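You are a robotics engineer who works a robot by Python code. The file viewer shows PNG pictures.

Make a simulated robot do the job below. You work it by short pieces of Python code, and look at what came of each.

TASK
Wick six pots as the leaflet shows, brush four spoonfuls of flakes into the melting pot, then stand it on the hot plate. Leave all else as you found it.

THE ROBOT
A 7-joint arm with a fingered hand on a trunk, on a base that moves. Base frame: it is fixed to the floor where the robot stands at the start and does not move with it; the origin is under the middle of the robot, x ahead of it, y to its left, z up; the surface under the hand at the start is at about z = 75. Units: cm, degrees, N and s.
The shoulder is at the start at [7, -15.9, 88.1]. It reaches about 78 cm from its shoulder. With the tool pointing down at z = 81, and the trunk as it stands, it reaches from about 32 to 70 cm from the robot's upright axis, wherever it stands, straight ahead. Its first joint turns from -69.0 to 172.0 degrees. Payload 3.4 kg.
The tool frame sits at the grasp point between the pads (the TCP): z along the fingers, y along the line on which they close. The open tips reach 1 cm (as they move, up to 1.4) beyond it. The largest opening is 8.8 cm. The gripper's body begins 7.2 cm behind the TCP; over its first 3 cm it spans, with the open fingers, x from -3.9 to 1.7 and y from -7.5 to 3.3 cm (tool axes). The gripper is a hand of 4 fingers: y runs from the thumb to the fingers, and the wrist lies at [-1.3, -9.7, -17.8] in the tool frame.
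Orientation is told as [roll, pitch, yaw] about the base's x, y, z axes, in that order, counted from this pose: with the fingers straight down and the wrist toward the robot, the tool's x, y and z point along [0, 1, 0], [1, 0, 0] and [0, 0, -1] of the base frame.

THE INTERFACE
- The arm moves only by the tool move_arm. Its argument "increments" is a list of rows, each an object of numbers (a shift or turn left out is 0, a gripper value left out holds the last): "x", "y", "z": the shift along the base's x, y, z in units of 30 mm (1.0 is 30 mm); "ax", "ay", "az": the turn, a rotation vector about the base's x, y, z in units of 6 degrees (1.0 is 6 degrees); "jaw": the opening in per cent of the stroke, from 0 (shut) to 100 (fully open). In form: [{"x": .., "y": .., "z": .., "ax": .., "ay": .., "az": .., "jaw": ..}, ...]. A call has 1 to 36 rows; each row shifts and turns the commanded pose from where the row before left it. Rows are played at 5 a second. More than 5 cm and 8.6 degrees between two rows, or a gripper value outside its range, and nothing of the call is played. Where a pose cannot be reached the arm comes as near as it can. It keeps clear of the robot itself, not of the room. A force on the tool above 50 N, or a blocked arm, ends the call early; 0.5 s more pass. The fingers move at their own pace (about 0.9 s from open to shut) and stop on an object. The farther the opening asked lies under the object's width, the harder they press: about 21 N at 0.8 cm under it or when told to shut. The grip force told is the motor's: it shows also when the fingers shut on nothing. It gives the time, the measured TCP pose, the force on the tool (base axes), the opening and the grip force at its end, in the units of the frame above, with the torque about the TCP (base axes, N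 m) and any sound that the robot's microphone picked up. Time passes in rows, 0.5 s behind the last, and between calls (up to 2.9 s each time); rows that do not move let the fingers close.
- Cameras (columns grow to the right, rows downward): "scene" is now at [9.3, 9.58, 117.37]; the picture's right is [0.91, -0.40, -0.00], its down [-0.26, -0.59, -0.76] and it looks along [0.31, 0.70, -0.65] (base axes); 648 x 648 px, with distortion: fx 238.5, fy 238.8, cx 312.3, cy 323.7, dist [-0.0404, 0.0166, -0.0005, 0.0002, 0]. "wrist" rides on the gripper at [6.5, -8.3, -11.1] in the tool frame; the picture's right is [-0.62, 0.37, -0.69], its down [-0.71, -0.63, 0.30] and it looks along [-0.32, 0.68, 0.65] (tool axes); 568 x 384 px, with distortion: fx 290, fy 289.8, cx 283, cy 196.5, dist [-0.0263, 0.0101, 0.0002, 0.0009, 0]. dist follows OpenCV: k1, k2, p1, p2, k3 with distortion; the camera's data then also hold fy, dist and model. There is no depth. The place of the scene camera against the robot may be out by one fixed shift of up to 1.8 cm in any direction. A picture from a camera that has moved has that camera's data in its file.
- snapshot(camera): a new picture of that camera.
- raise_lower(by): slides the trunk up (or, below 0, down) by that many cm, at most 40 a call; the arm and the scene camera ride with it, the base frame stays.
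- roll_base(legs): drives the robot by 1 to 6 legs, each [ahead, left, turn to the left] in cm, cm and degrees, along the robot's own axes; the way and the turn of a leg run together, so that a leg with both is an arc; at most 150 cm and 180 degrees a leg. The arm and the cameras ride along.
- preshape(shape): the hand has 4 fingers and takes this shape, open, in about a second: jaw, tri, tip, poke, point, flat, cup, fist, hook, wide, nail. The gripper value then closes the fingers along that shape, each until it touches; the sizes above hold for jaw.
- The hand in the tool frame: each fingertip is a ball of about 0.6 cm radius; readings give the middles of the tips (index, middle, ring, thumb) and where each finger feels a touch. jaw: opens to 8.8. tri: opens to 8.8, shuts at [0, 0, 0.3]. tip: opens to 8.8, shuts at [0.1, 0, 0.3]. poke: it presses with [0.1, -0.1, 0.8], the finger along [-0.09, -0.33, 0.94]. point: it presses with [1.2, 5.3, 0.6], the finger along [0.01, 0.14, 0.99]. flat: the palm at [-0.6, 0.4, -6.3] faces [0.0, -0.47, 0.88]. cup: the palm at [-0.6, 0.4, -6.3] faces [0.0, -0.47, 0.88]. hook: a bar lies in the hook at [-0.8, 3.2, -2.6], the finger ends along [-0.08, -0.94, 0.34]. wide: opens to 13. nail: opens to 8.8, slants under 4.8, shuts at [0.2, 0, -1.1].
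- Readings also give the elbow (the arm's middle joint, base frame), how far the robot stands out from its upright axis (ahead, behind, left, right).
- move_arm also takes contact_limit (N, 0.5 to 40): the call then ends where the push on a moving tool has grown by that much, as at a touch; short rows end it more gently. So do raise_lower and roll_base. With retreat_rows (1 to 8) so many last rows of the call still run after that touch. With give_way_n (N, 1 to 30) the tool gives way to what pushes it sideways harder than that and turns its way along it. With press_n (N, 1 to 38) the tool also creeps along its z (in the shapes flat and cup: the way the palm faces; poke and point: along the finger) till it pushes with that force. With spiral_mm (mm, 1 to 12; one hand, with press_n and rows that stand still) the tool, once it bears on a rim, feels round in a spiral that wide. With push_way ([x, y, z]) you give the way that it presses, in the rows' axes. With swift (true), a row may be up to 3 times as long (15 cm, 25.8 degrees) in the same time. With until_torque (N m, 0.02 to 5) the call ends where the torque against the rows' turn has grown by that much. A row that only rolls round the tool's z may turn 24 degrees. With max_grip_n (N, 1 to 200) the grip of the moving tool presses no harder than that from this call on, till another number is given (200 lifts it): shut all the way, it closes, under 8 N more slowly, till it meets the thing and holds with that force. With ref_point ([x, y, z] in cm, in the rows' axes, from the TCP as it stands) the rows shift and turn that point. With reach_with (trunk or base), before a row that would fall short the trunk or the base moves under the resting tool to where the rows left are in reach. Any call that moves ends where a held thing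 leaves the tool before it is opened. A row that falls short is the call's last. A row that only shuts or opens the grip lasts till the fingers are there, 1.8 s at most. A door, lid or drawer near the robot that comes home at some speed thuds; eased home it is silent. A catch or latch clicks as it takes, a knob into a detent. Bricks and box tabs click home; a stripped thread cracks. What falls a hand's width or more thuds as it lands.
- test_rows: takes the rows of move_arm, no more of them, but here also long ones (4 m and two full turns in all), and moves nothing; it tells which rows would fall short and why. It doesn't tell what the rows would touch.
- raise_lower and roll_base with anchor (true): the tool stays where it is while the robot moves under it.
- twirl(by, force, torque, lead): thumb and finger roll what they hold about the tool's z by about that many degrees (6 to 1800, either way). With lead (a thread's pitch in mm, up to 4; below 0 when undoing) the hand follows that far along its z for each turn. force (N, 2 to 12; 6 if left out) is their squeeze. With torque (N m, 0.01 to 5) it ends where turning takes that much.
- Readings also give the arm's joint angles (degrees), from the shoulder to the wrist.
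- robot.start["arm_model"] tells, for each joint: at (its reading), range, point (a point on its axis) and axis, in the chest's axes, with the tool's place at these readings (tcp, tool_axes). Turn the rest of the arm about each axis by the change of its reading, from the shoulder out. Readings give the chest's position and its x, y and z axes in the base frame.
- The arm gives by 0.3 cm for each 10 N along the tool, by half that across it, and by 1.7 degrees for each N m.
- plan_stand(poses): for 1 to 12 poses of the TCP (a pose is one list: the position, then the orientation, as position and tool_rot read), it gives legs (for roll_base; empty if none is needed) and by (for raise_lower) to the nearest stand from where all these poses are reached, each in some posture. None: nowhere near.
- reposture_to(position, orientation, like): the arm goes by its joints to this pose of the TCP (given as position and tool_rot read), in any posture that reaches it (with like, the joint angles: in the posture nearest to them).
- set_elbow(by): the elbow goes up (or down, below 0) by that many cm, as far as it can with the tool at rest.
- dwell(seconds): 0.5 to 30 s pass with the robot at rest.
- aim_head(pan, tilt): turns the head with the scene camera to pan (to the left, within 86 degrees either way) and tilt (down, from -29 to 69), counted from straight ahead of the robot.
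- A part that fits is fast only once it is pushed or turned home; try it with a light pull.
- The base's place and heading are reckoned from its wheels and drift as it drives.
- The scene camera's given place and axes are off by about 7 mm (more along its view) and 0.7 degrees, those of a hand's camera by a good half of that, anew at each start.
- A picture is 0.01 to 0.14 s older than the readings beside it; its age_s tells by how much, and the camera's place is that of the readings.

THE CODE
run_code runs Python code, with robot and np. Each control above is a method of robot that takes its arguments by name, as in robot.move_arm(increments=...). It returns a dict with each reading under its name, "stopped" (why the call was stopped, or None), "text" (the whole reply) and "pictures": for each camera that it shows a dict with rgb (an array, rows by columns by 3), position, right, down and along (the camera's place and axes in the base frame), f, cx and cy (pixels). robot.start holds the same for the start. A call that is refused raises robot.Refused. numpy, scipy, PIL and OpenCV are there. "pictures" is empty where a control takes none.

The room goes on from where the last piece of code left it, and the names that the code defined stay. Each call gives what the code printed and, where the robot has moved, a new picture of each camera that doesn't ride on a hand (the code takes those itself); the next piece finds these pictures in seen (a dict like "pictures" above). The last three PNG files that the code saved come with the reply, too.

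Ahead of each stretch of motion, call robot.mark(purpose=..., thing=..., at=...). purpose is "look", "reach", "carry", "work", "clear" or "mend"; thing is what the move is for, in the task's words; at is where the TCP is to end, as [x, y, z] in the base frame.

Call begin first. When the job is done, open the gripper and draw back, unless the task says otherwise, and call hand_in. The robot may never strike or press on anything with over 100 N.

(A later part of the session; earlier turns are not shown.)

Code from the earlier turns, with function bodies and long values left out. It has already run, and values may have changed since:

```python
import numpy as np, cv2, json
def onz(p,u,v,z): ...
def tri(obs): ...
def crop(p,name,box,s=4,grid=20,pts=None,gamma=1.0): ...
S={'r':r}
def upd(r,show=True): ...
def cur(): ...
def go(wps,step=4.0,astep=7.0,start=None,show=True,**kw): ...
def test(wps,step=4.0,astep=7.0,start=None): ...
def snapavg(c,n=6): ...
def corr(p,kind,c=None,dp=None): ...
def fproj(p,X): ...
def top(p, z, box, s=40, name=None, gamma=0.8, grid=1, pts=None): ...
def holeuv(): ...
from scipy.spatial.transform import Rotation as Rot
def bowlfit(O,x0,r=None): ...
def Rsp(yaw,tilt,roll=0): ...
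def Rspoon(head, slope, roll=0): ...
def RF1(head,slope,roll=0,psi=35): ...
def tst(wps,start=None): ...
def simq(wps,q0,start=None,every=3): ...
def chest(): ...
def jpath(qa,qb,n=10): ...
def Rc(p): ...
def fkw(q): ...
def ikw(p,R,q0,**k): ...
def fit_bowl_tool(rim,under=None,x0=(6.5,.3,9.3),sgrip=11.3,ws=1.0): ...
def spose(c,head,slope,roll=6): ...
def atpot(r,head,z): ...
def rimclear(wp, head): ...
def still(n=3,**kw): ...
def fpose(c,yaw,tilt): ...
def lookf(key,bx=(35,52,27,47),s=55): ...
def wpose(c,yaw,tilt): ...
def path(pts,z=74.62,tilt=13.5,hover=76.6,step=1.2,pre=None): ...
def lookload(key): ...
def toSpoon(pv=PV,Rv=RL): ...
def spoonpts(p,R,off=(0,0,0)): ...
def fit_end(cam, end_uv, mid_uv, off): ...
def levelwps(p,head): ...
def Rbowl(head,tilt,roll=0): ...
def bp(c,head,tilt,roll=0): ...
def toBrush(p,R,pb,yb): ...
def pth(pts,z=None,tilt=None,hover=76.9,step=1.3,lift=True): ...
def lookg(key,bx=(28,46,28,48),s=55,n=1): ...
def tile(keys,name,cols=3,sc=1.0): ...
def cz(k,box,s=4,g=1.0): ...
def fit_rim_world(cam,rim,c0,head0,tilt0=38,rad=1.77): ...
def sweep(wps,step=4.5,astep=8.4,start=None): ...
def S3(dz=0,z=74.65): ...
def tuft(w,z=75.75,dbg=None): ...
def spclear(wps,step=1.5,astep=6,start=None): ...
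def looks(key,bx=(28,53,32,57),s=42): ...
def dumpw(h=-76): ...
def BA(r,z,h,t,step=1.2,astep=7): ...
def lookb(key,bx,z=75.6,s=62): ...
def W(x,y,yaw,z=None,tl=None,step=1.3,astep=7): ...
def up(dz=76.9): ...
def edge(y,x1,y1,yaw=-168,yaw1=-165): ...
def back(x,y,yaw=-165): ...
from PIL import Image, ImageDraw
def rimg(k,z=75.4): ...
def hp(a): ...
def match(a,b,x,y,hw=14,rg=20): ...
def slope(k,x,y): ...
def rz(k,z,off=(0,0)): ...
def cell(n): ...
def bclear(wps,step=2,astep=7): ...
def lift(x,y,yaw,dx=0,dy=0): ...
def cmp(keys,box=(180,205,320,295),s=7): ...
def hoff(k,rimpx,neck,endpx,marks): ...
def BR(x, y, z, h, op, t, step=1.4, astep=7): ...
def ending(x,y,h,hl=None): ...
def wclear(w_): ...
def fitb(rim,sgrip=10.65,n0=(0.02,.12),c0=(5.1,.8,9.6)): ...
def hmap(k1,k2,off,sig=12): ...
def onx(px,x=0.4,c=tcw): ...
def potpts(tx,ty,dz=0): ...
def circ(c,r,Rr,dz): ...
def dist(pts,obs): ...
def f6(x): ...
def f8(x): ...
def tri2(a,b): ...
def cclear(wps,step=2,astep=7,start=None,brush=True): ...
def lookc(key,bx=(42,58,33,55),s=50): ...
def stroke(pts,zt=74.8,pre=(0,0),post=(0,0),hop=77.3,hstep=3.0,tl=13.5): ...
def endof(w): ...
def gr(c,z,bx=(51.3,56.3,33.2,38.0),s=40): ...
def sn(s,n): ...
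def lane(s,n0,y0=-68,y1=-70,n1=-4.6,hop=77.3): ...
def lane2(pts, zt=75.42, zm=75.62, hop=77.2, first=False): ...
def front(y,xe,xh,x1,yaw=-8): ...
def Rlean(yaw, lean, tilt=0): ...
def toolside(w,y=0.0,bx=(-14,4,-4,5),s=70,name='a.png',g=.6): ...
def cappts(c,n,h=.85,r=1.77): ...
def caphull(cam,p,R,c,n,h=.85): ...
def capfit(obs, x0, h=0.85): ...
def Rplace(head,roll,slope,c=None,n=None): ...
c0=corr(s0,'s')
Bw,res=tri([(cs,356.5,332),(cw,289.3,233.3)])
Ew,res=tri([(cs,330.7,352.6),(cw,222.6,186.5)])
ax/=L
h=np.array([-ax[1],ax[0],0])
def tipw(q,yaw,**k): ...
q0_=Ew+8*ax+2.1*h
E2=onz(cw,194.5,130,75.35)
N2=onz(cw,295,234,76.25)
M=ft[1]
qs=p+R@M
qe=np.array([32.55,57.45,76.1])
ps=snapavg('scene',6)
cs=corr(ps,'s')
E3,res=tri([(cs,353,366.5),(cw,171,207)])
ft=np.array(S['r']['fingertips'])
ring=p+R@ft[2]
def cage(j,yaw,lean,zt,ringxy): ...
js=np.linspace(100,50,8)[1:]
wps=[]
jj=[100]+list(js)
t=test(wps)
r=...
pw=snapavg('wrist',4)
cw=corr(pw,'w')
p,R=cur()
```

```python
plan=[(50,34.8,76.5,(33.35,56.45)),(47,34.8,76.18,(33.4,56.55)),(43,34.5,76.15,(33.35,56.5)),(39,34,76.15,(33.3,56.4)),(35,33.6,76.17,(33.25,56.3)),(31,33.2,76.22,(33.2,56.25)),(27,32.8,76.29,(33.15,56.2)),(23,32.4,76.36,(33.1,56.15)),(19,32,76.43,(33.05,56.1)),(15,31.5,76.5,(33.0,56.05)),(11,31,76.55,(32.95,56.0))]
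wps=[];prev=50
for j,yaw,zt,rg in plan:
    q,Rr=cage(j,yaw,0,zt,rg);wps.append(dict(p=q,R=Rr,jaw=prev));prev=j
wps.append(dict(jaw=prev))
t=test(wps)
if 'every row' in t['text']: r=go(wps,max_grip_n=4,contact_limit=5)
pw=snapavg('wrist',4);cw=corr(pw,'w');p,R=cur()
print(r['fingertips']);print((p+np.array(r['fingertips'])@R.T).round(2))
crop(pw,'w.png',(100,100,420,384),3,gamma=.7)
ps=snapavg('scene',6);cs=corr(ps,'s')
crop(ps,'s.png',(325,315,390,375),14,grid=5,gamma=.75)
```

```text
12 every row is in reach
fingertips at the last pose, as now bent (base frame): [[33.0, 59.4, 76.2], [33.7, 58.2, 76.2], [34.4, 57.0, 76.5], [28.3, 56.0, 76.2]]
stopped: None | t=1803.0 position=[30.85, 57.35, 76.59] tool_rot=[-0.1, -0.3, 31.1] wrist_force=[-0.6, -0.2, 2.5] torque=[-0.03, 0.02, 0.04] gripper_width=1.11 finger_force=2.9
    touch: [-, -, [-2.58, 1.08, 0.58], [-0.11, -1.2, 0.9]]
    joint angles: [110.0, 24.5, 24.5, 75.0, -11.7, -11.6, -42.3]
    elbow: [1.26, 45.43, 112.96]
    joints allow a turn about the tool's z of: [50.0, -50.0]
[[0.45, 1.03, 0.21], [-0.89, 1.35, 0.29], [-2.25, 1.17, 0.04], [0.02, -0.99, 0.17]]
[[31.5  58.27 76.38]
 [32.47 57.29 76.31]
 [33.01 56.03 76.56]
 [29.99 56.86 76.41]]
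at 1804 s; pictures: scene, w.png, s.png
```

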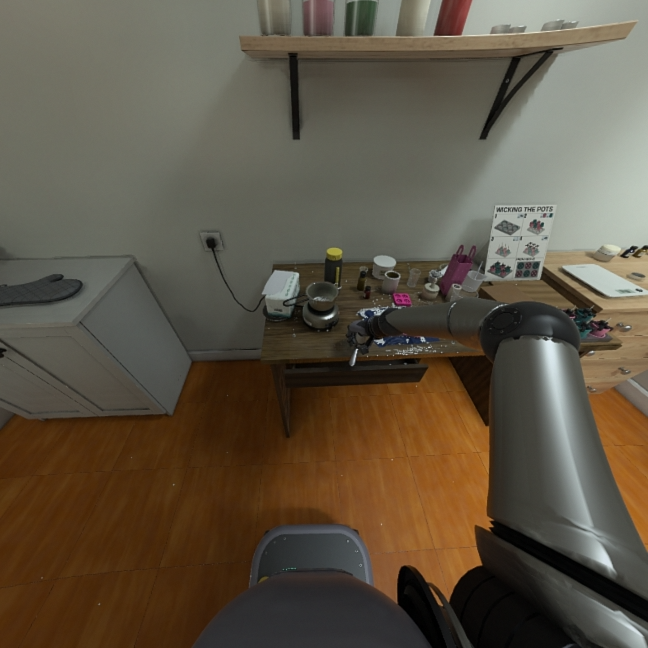

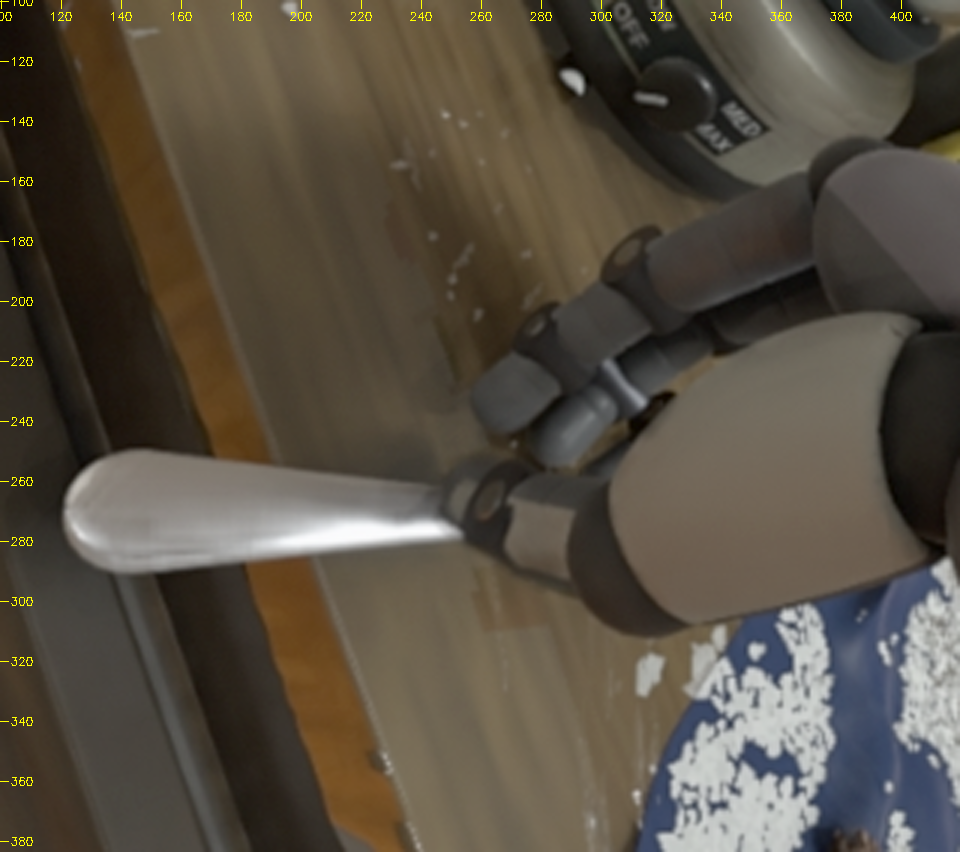

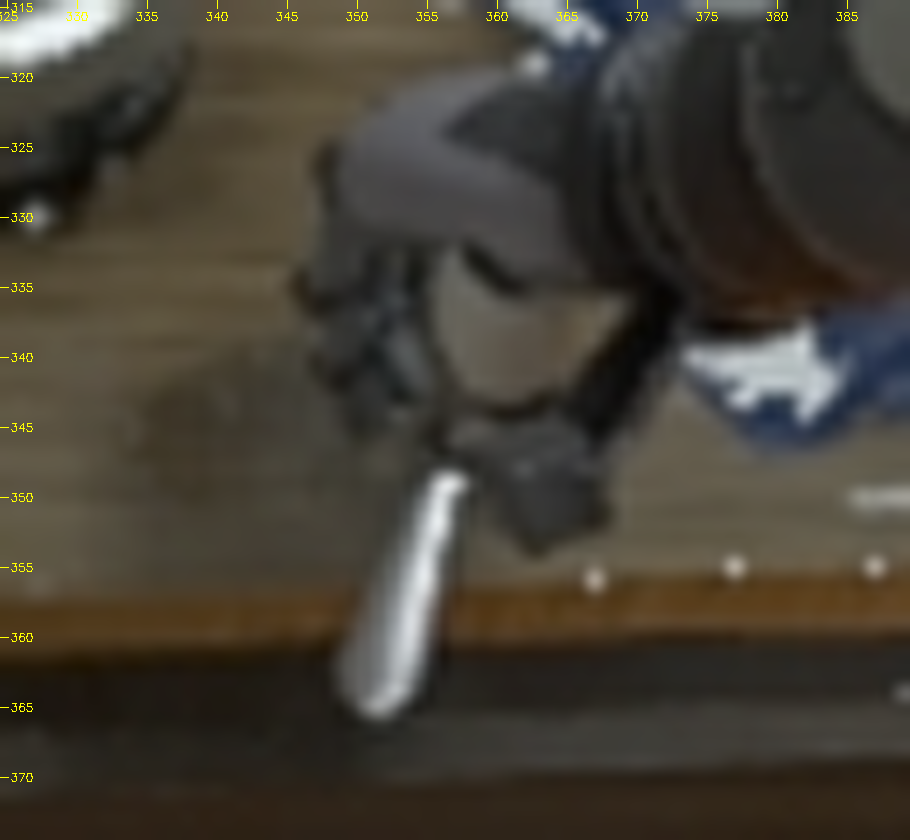

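```python
E4,res=tri([(cs,351.5,365.8),(cw,120.7,270)]);print('end',E4.round(2),res)
N4=onz(cw,245,270.5,75.55);ax=N4-E4;ax[2]=0;ax/=np.linalg.norm(ax);B4=E4+12.25*ax;print(N4.round(2),'head',np.degrees(np.arctan2(ax[1],ax[0])),'bowl',B4.round(2))
piv=np.array([B4[0],B4[1],p[2]])
robot.mark(purpose='mend',thing='spoon',at=[32.7,59.3,76.7])
wps=[]
for k in range(1,15):
    Q=Rot.from_euler('z',-2*k,degrees=True).as_matrix()
    wps.append(dict(p=piv+Q@(p-piv)+[0,0,.012*k],R=Q@R))
print(wps[-1]['p'])
t=test(wps)
if 'every row' in t['text']: r=go(wps,press_n=2.5)
pw=snapavg('wrist',4);cw=corr(pw,'w');p,R=cur()
print(r['fingertips']);print((p+np.array(r['fingertips'])@R.T).round(2))
crop(pw,'w.png',(100,100,420,384),3,gamma=.7)
ps=snapavg('scene',6);cs=corr(ps,'s')
crop(ps,'s.png',(320,315,385,375),14,grid=5,gamma=.75)
```

```text
end [24.54 58.87 74.46] [array([-0.2, -0.1]), array([-0.7,  1.9])]
[29.73 56.83 75.55] head -21.49223013860513 bowl [35.94 54.38 74.46]
[32.84 59.39 76.76]
14 every row is in reach
fingertips at the last pose, as now bent (base frame): [[33.6, 60.1, 76.4], [34.0, 58.7, 76.4], [34.1, 57.3, 76.7], [32.0, 59.5, 76.5]]
stopped: stopped in row 6: the held thing left the tool; the commanded pose is now the measured one | t=1805.8 position=[31.2, 58.11, 76.43] tool_rot=[0.2, -0.1, 23.9] wrist_force=[0.2, 0.8, -0.3] torque=[0.0, -0.04, 0.01] gripper_width=0.96 finger_force=0.1
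    joint angles: [112.0, 18.8, 18.8, 76.5, -7.3, -6.8, -34.2]
    elbow: [1.63, 48.13, 114.01]
    joints allow a turn about the tool's z of: [40.0, -60.0]
    stopped in row 6: the held thing left the tool; the commanded pose is now the measured one
[[0.45, 1.03, 0.21], [-0.87, 1.09, 0.29], [-2.33, 1.11, 0.01], [-0.04, -1.05, 0.33]]
[[31.96 58.94 76.22]
 [32.55 57.76 76.14]
 [33.16 56.43 76.41]
 [30.26 57.65 76.1 ]]
at 1807 s; pictures: scene, w.png, s.png
```

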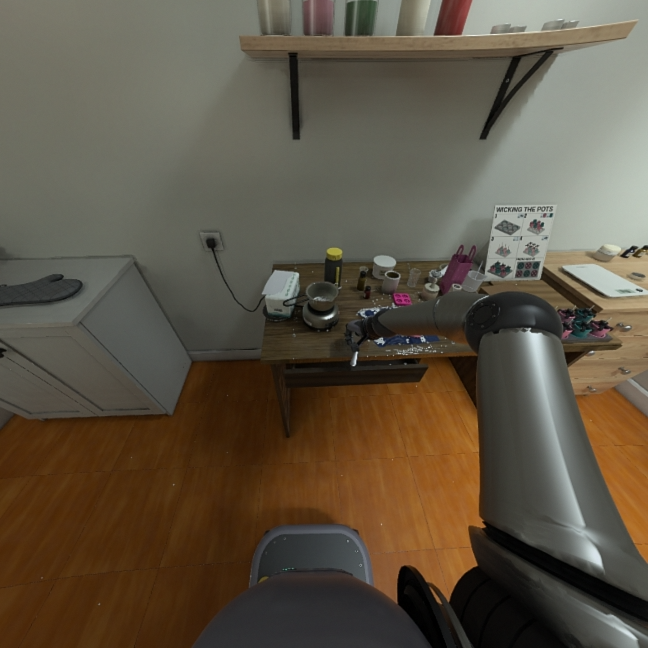

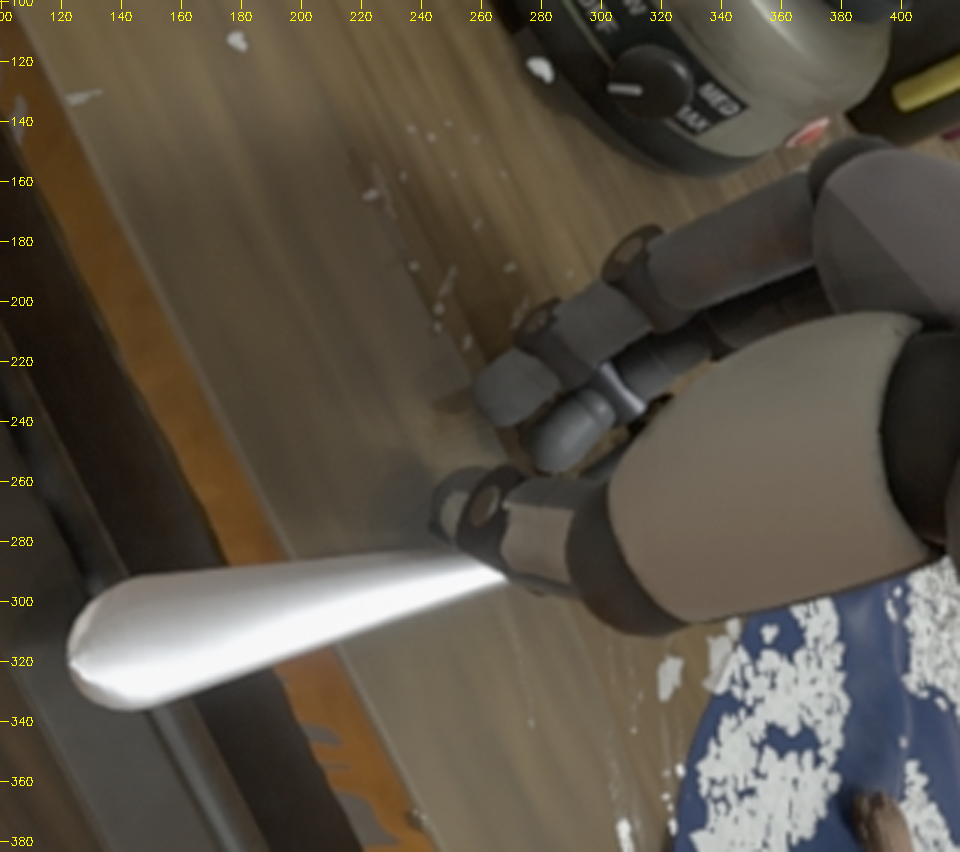

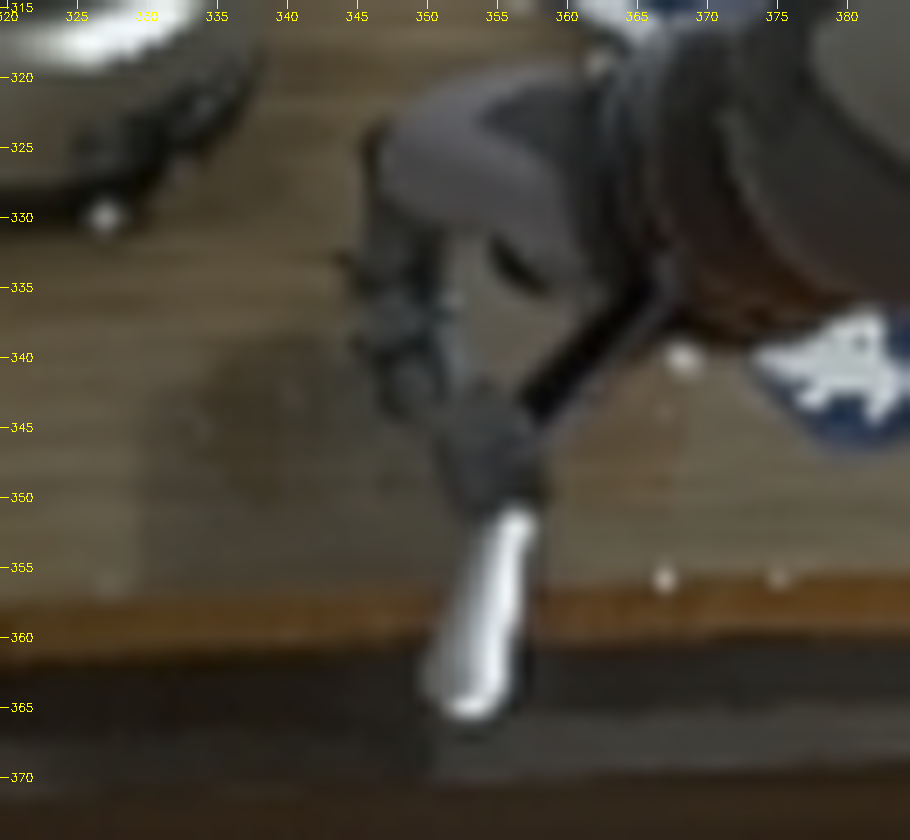

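```python
print('edge',[onz(cw,*uv,75).round(2) for uv in((110,110),(150,190),(195,278),(240,372))])
print('handle',onz(cw,122,319,74.55).round(2),onz(cw,180,304,74.9).round(2),onz(cw,245,289,75.5).round(2))
TH=np.array([0,-3.35,.35])
def thw(q,lean=-25,yaw=24,**k):
    Rr=Rlean(yaw,lean);return dict(p=np.array(q)-Rr@TH,R=Rr,**k)
robot.mark(purpose='mend',thing='spoon',at=[29.0,63.5,76.5])
wps=[dict(p=p+[-.1,.1,1.6],step=.8),thw([26.3,55.5,77.3],jaw=60,step=1.2,astep=6),thw([26.1,55.4,74.8],step=.85)]
t=test(wps)
if 'every row' in t['text']: r=go(wps,max_grip_n=8)
pw=snapavg('wrist',4);cw=corr(pw,'w');p,R=cur()
print(r['fingertips']);print((p+np.array(r['fingertips'])@R.T).round(2))
crop(pw,'w.png',(120,140,400,384),4,gamma=.7)
```

```text
edge [array([27.55, 67.21, 75.  ]), array([27.67, 63.16, 75.  ]), array([27.82, 58.62, 75.  ]), array([27.82, 53.72, 75.  ])]
handle [24.59 58.67 74.55] [26.73 57.96 74.9 ] [29.7 56.9 75.5]
11 every row is in reach
fingertips at the last pose, as now bent (base frame): [[29.5, 57.4, 76.8], [30.2, 56.2, 76.8], [30.6, 54.9, 77.1], [28.0, 56.2, 75.9]]
stopped: None | t=1809.4 position=[28.71, 56.57, 76.7] tool_rot=[-0.1, -25.0, 23.7] wrist_force=[0.3, -0.3, 0.0] torque=[0.02, 0.03, 0.02] gripper_width=5.19 finger_force=0.1
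    joint angles: [100.2, 48.2, 40.8, 95.1, -33.7, 20.1, -41.7]
    elbow: [-4.27, 36.5, 108.49]
    joints allow a turn about the tool's z of: [360.0, -10.0]
[[0.5, 3.2, 0.28], [-0.93, 3.23, 0.32], [-2.32, 3.28, -0.06], [-0.06, -3.31, 0.3]]
[[31.27 58.24 77.8 ]
 [31.89 56.95 77.78]
 [32.34 55.63 78.14]
 [26.1  55.36 75.03]]
at 1810 s; pictures: scene, w.png
```

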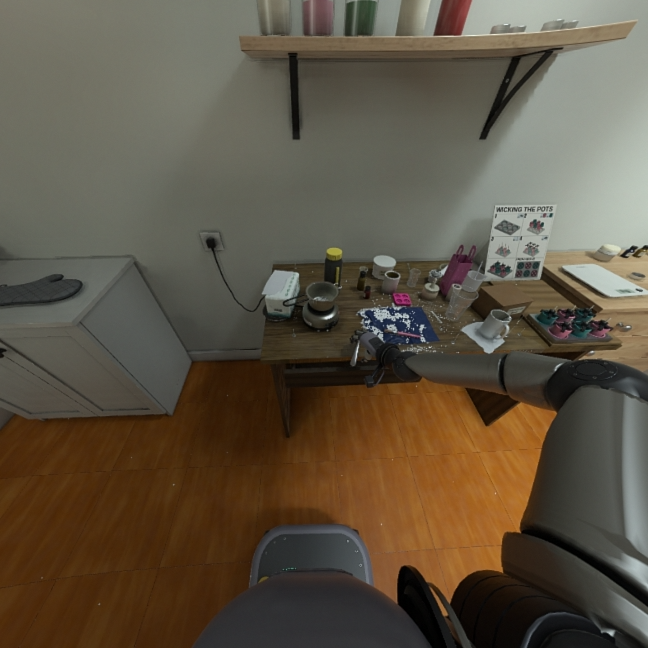

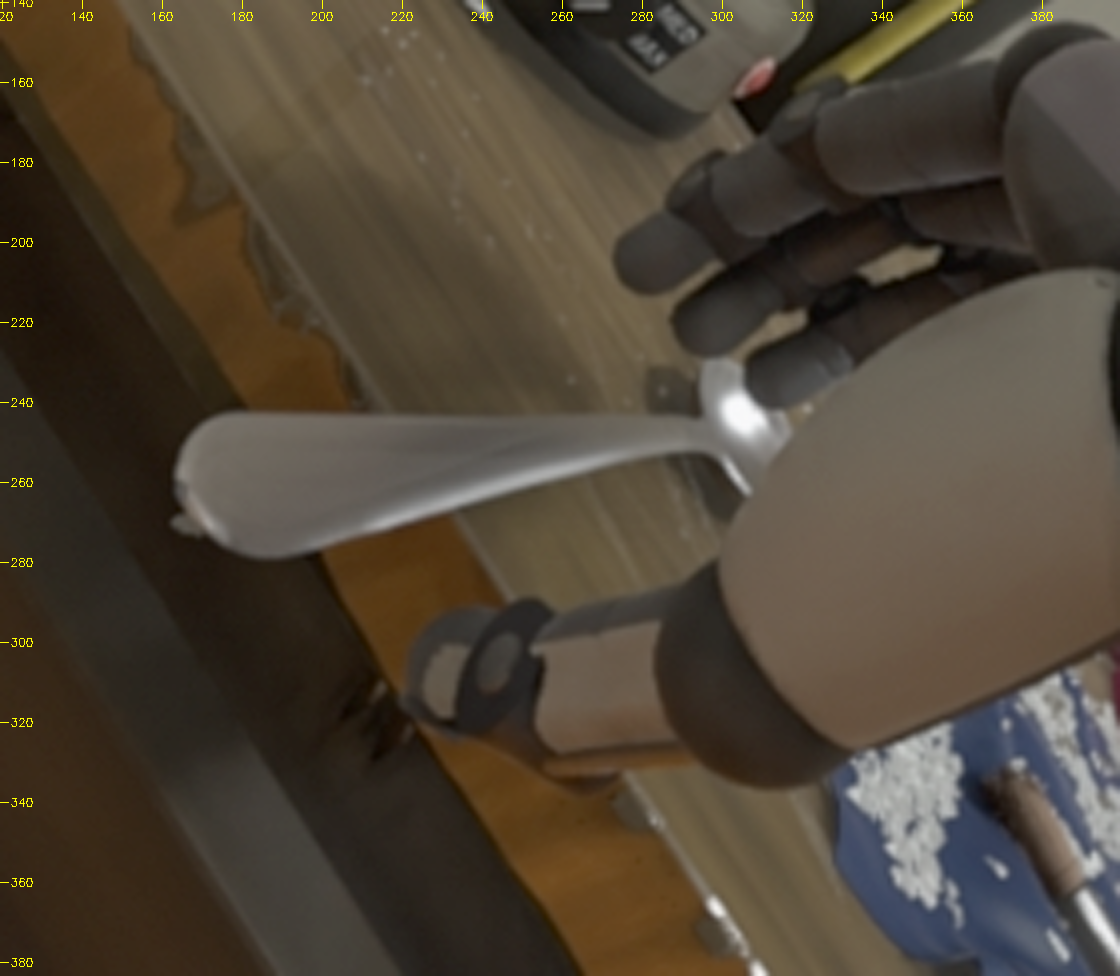

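```python
d0=p+R@np.array(S['r']['fingertips'][3])
def sh(q,**k): return dict(p=p+np.array(q)-d0,**k)
wps=[sh([26.3,56.1,74.6],step=.5),sh([26.35,58.5,74.7],step=.4),sh([26.3,61.3,74.95],step=.35)]
t=test(wps)
if 'every row' in t['text']: r=go(wps,contact_limit=3)
pw=snapavg('wrist',4);cw=corr(pw,'w');p,R=cur()
print((p+np.array(r['fingertips'])@R.T).round(2))
crop(pw,'w.png',(120,140,400,384),4,gamma=.7)
ps=snapavg('scene',6);cs=corr(ps,'s')
crop(ps,'s.png',(320,315,385,375),14,grid=5,gamma=.75)
```

```text
18 every row is in reach
fingertips at the last pose, as now bent (base frame): [[31.5, 64.2, 77.6], [32.1, 62.9, 77.6], [32.6, 61.6, 77.9], [26.4, 61.3, 74.9]]
stopped: None | t=1817.4 position=[29.01, 62.53, 76.56] tool_rot=[-0.1, -25.0, 23.7] wrist_force=[-0.2, -0.3, 0.3] torque=[0.04, 0.01, 0.01] gripper_width=5.19 finger_force=0.0
    joint angles: [101.8, 37.4, 37.7, 96.3, -22.9, 27.6, -43.7]
    elbow: [-0.94, 40.42, 109.27]
    joints allow a turn about the tool's z of: [330.0, -20.0]
[[31.57 64.2  77.66]
 [32.19 62.91 77.64]
 [32.64 61.59 78.  ]
 [26.4  61.32 74.89]]
at 1819 s; pictures: scene, w.png, s.png
```

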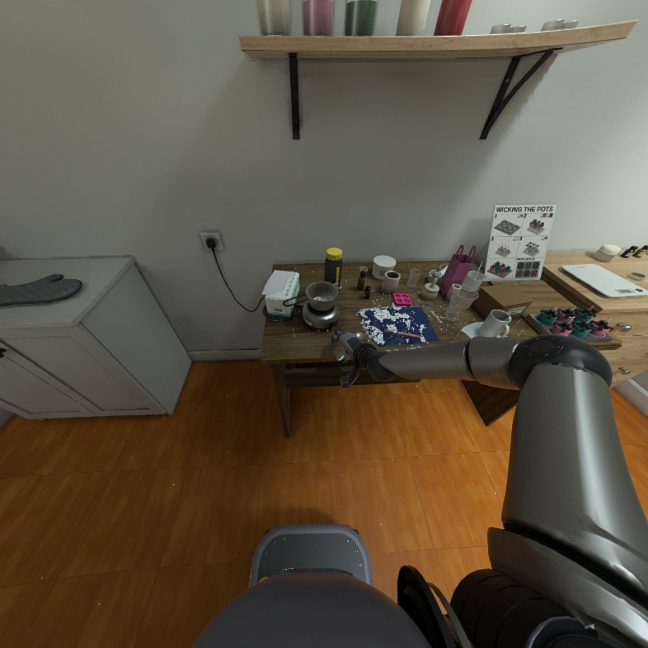

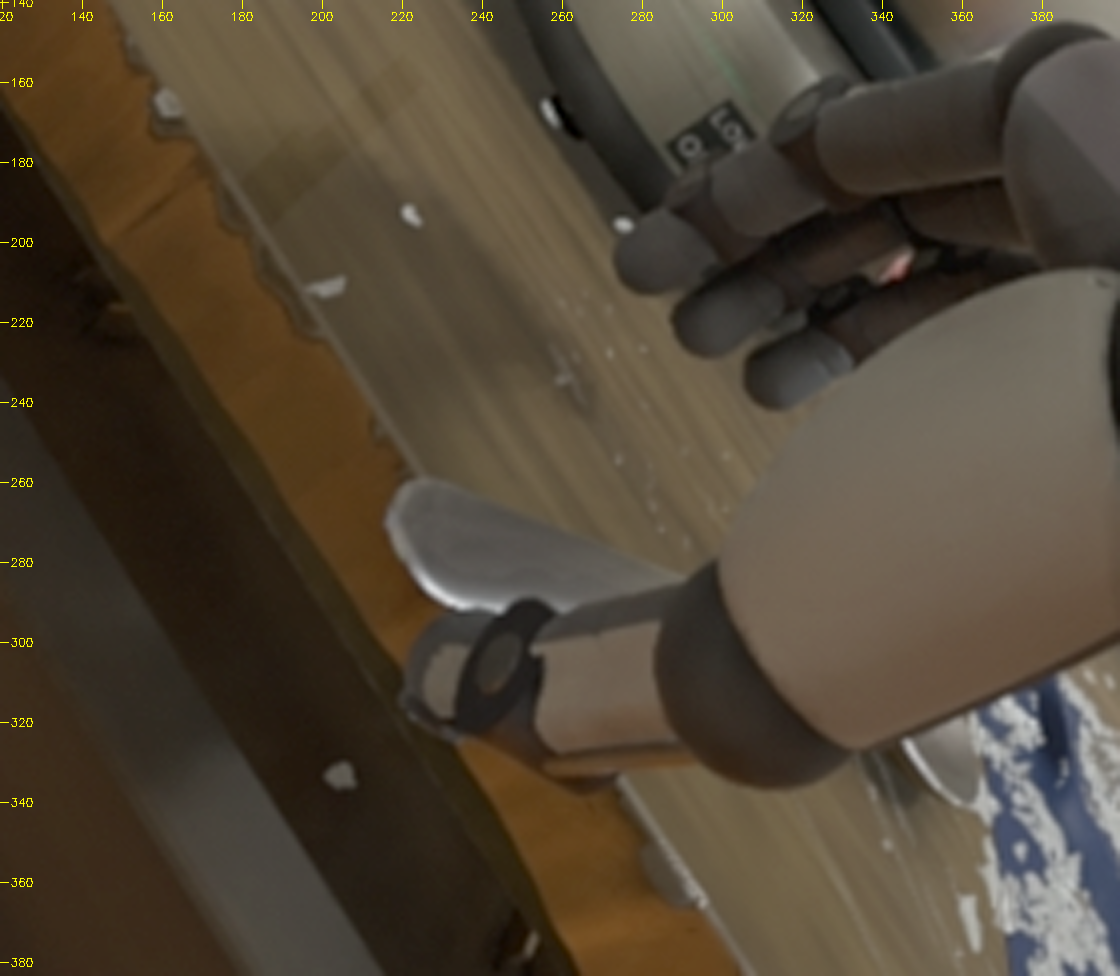

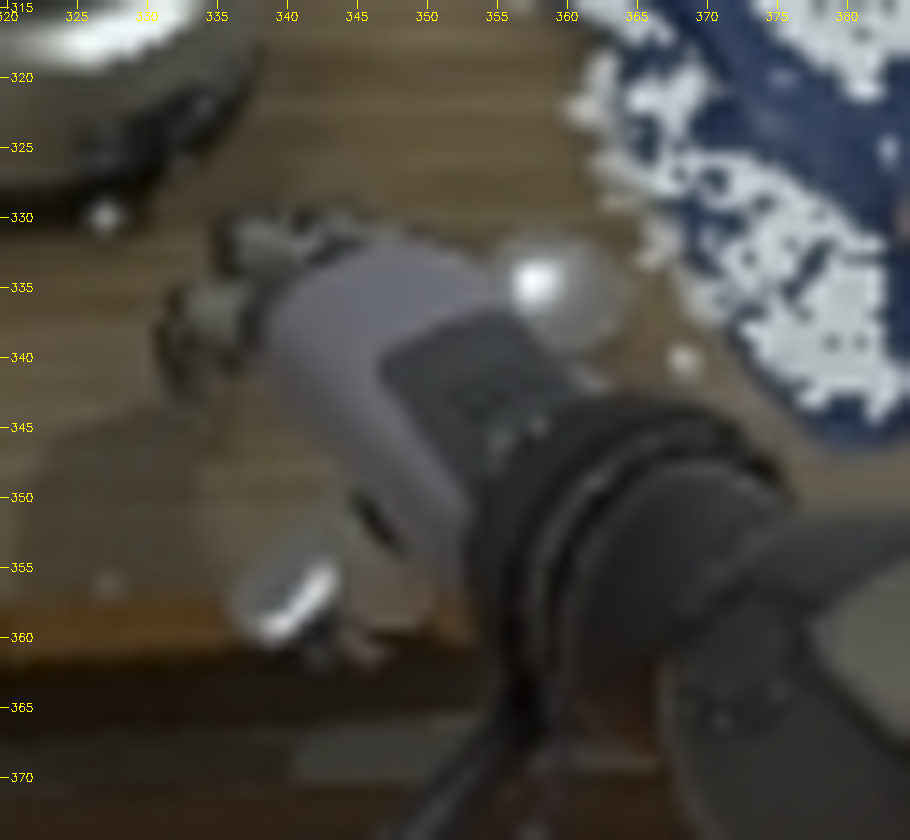

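```python
robot.mark(purpose='clear',thing='spoon',at=[13,57,88])
wps=[dict(p=p+[-.6,-.8,.3],step=.6),dict(p=p+[-2,-1.6,4],step=1.6),dict(p=[13,57,88],R=Rlean(24,-15),jaw=100,step=3)]
t=test(wps)
if 'every row' in t['text']: r=go(wps,max_grip_n=200)
ps=snapavg('scene',8);pw=snapavg('wrist',5)
cs=corr(ps,'s');cw=corr(pw,'w')
A=top(c0,75.9,(22,54,14,86),17,None,grid=2);B=top(cs,75.9,(22,54,14,86),17,None,grid=2)
Image.fromarray(np.vstack([A,B])).save('a.png')
crop(pw,'w.png',(195,165,315,265),10,grid=10,gamma=.75)
crop(ps,'s.png',(325,322,375,366),22,grid=5,gamma=.75)
```

```text
11 every row is in reach
fingertips at the last pose, as now bent (base frame): [[15.6, 58.7, 88.5], [16.2, 57.4, 88.5], [16.8, 56.2, 88.8], [10.1, 55.7, 86.8]]
stopped: None | t=1821.5 position=[12.92, 57.03, 87.98] tool_rot=[-0.1, -15.2, 24.0] wrist_force=[-0.8, -0.3, -0.3] torque=[-0.01, 0.01, 0.04] gripper_width=8.14 finger_force=0.1
    joint angles: [158.7, 46.1, -0.6, 138.7, -2.3, 21.8, -56.8]
    elbow: [-14.48, 36.09, 123.59]
    joints allow a turn about the tool's z of: [360.0, -210.0]
at 1824 s; pictures: scene, a.png, w.png, s.png
```

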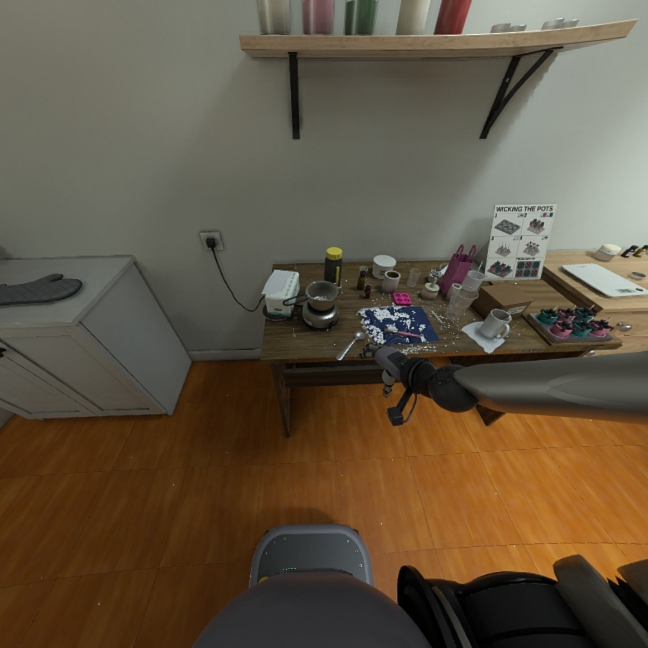

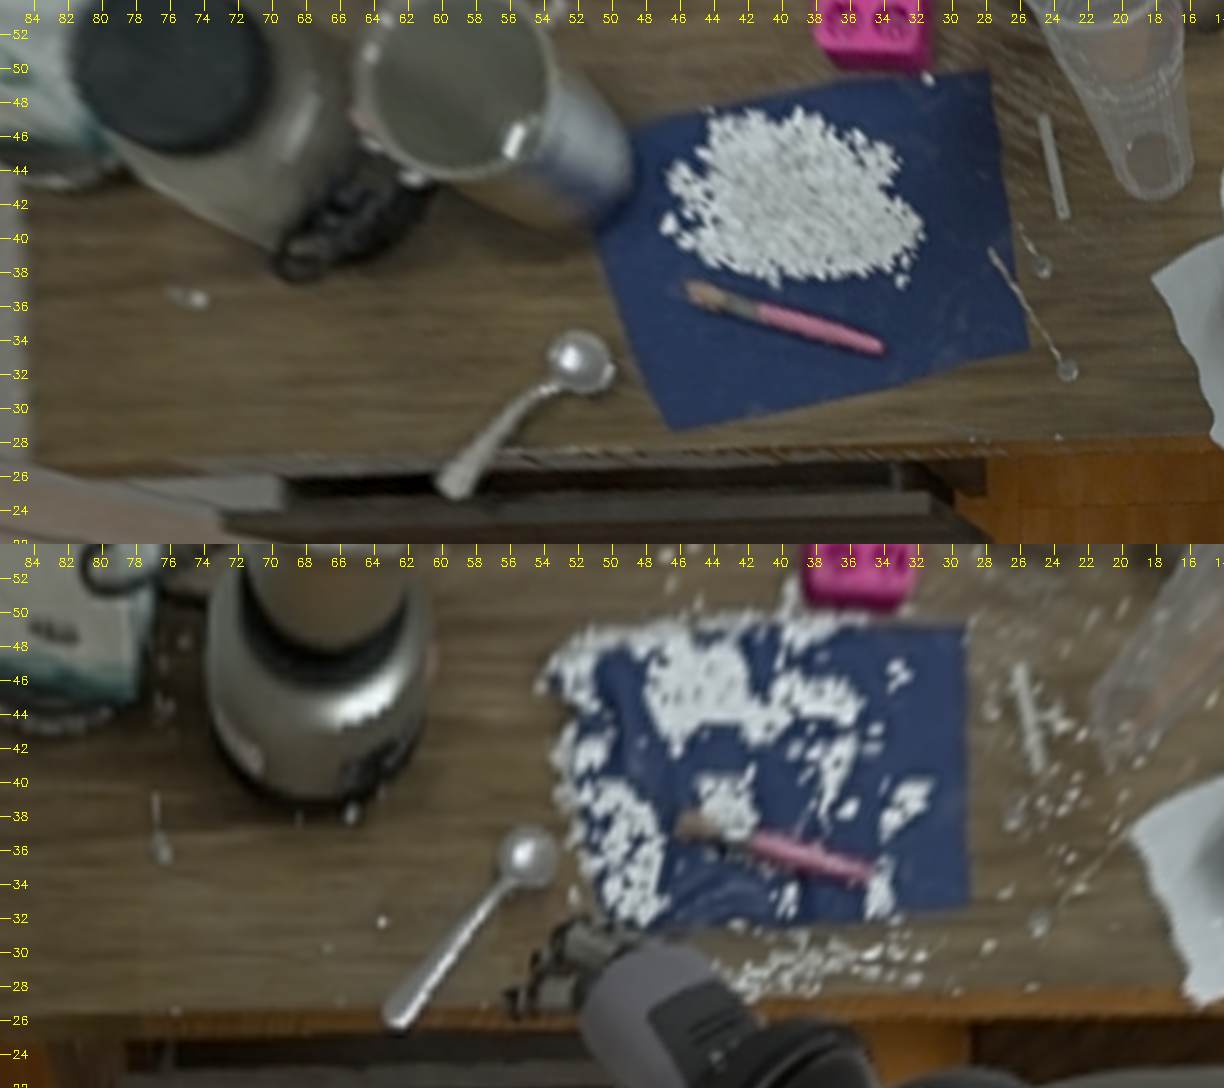

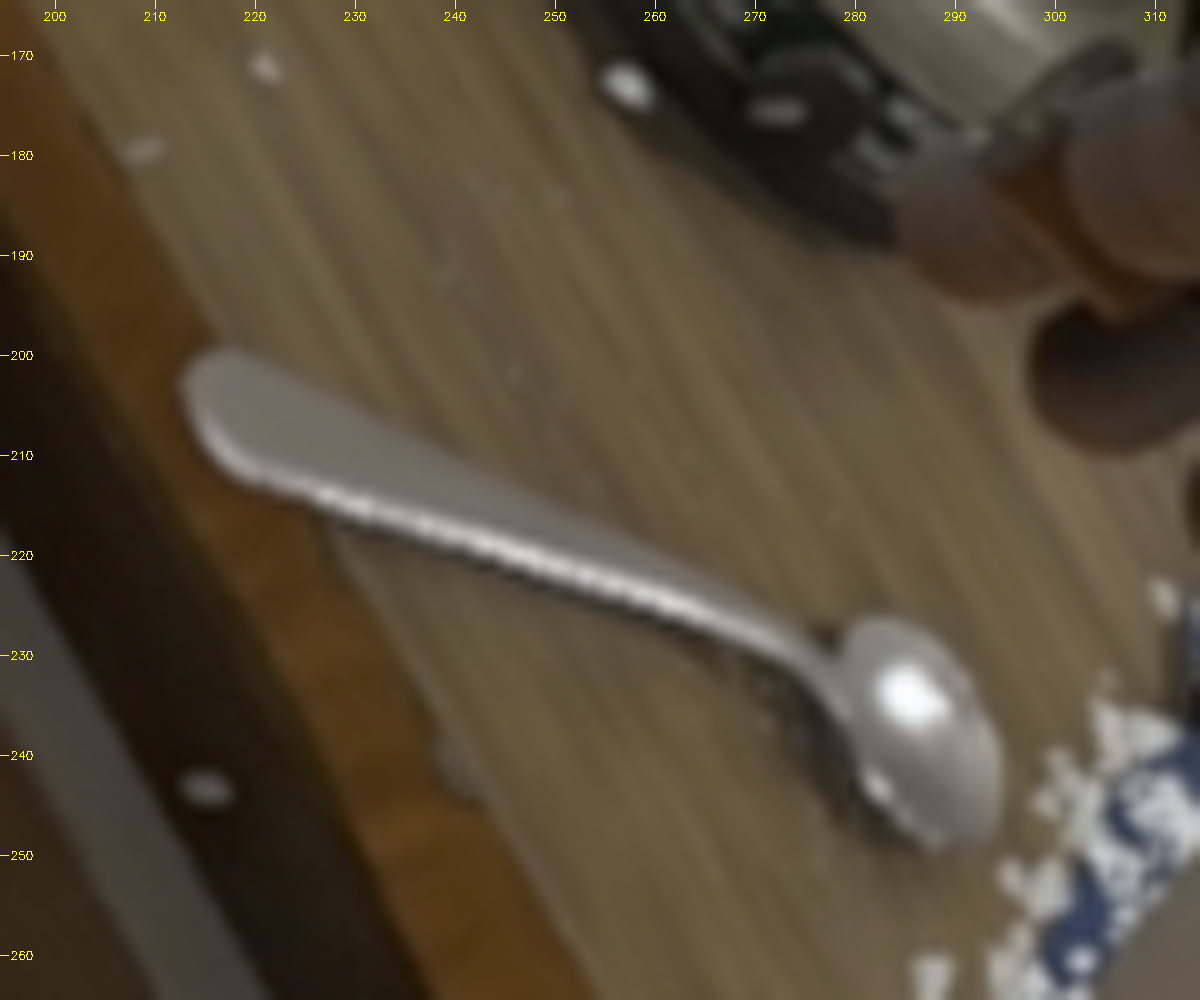

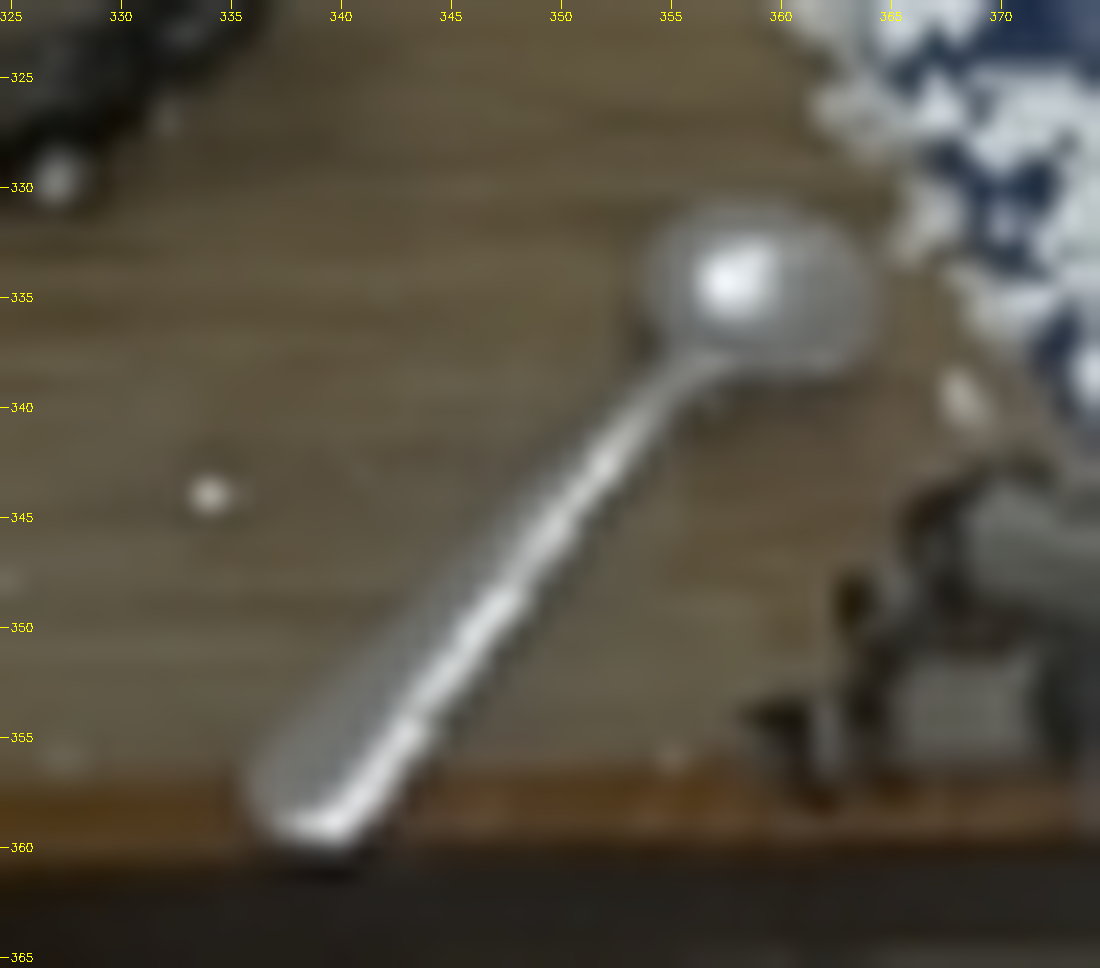

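```python
print(tri([(cs,359,335),(cw,286.5,238)]),tri([(cs,337.3,359.5),(cw,213,204)]))
ps=snapavg('scene',10)
crop(ps,'a.png',(480,195,640,355),7,grid=0,gamma=.8)
crop(ps,'b.png',(255,235,520,372),5,grid=0,gamma=.8)
pw=snapavg('wrist',6);crop(pw,'c.png',(190,40,420,384),3,grid=0,gamma=.75)
```

```text
(array([35.41, 54.96, 75.96]), [array([ 0.1, -0. ]), array([-0.1, -0.1])]) (array([26.24, 63.01, 75.15]), [array([-0.1,  0.1]), array([0.3, 0. ])])
at 1830 s; pictures: a.png, b.png, c.png
```

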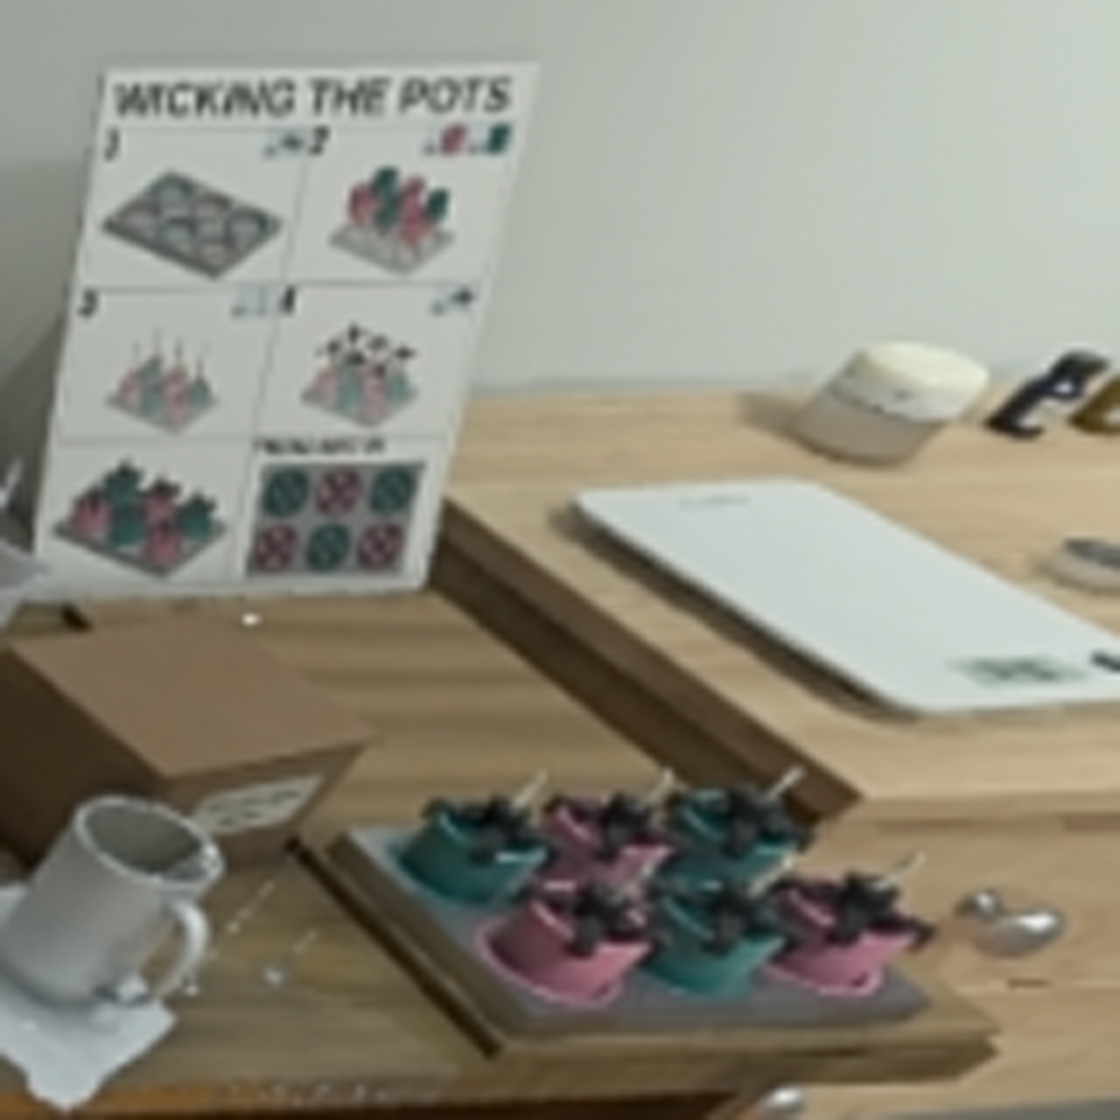

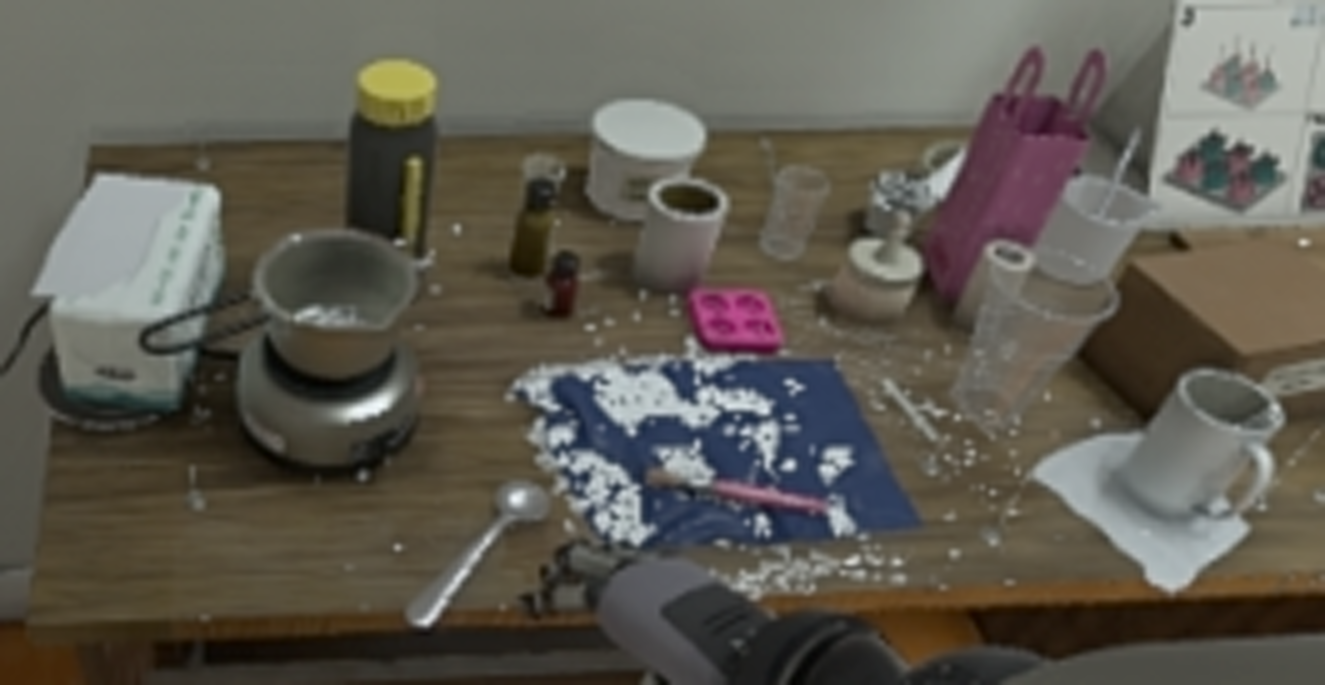

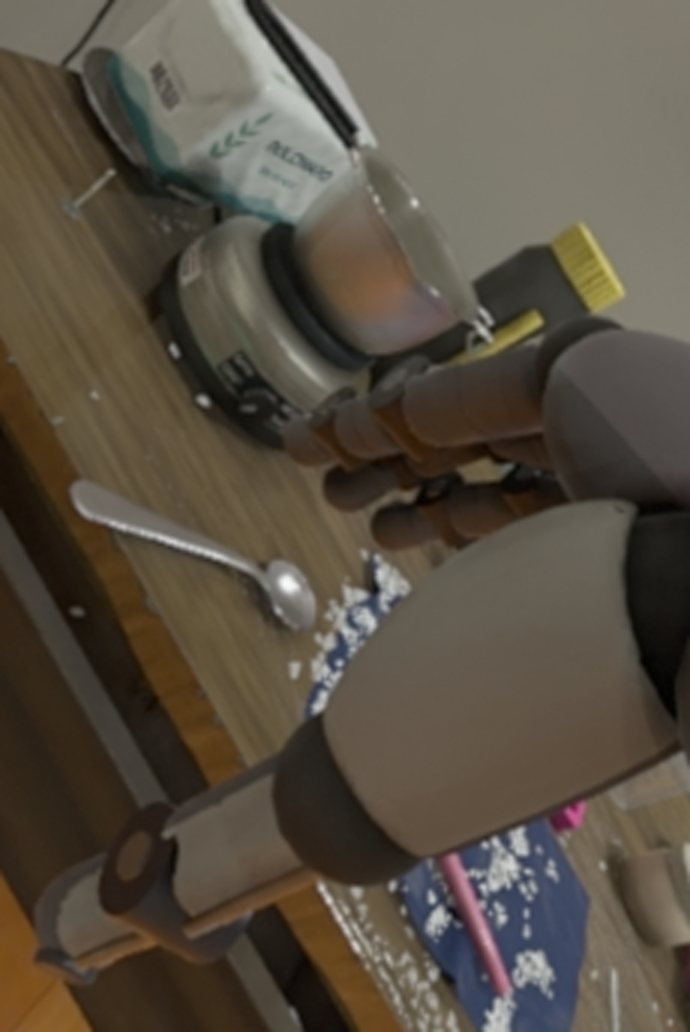

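Request:
hand_in()

```text
Handed in.
```

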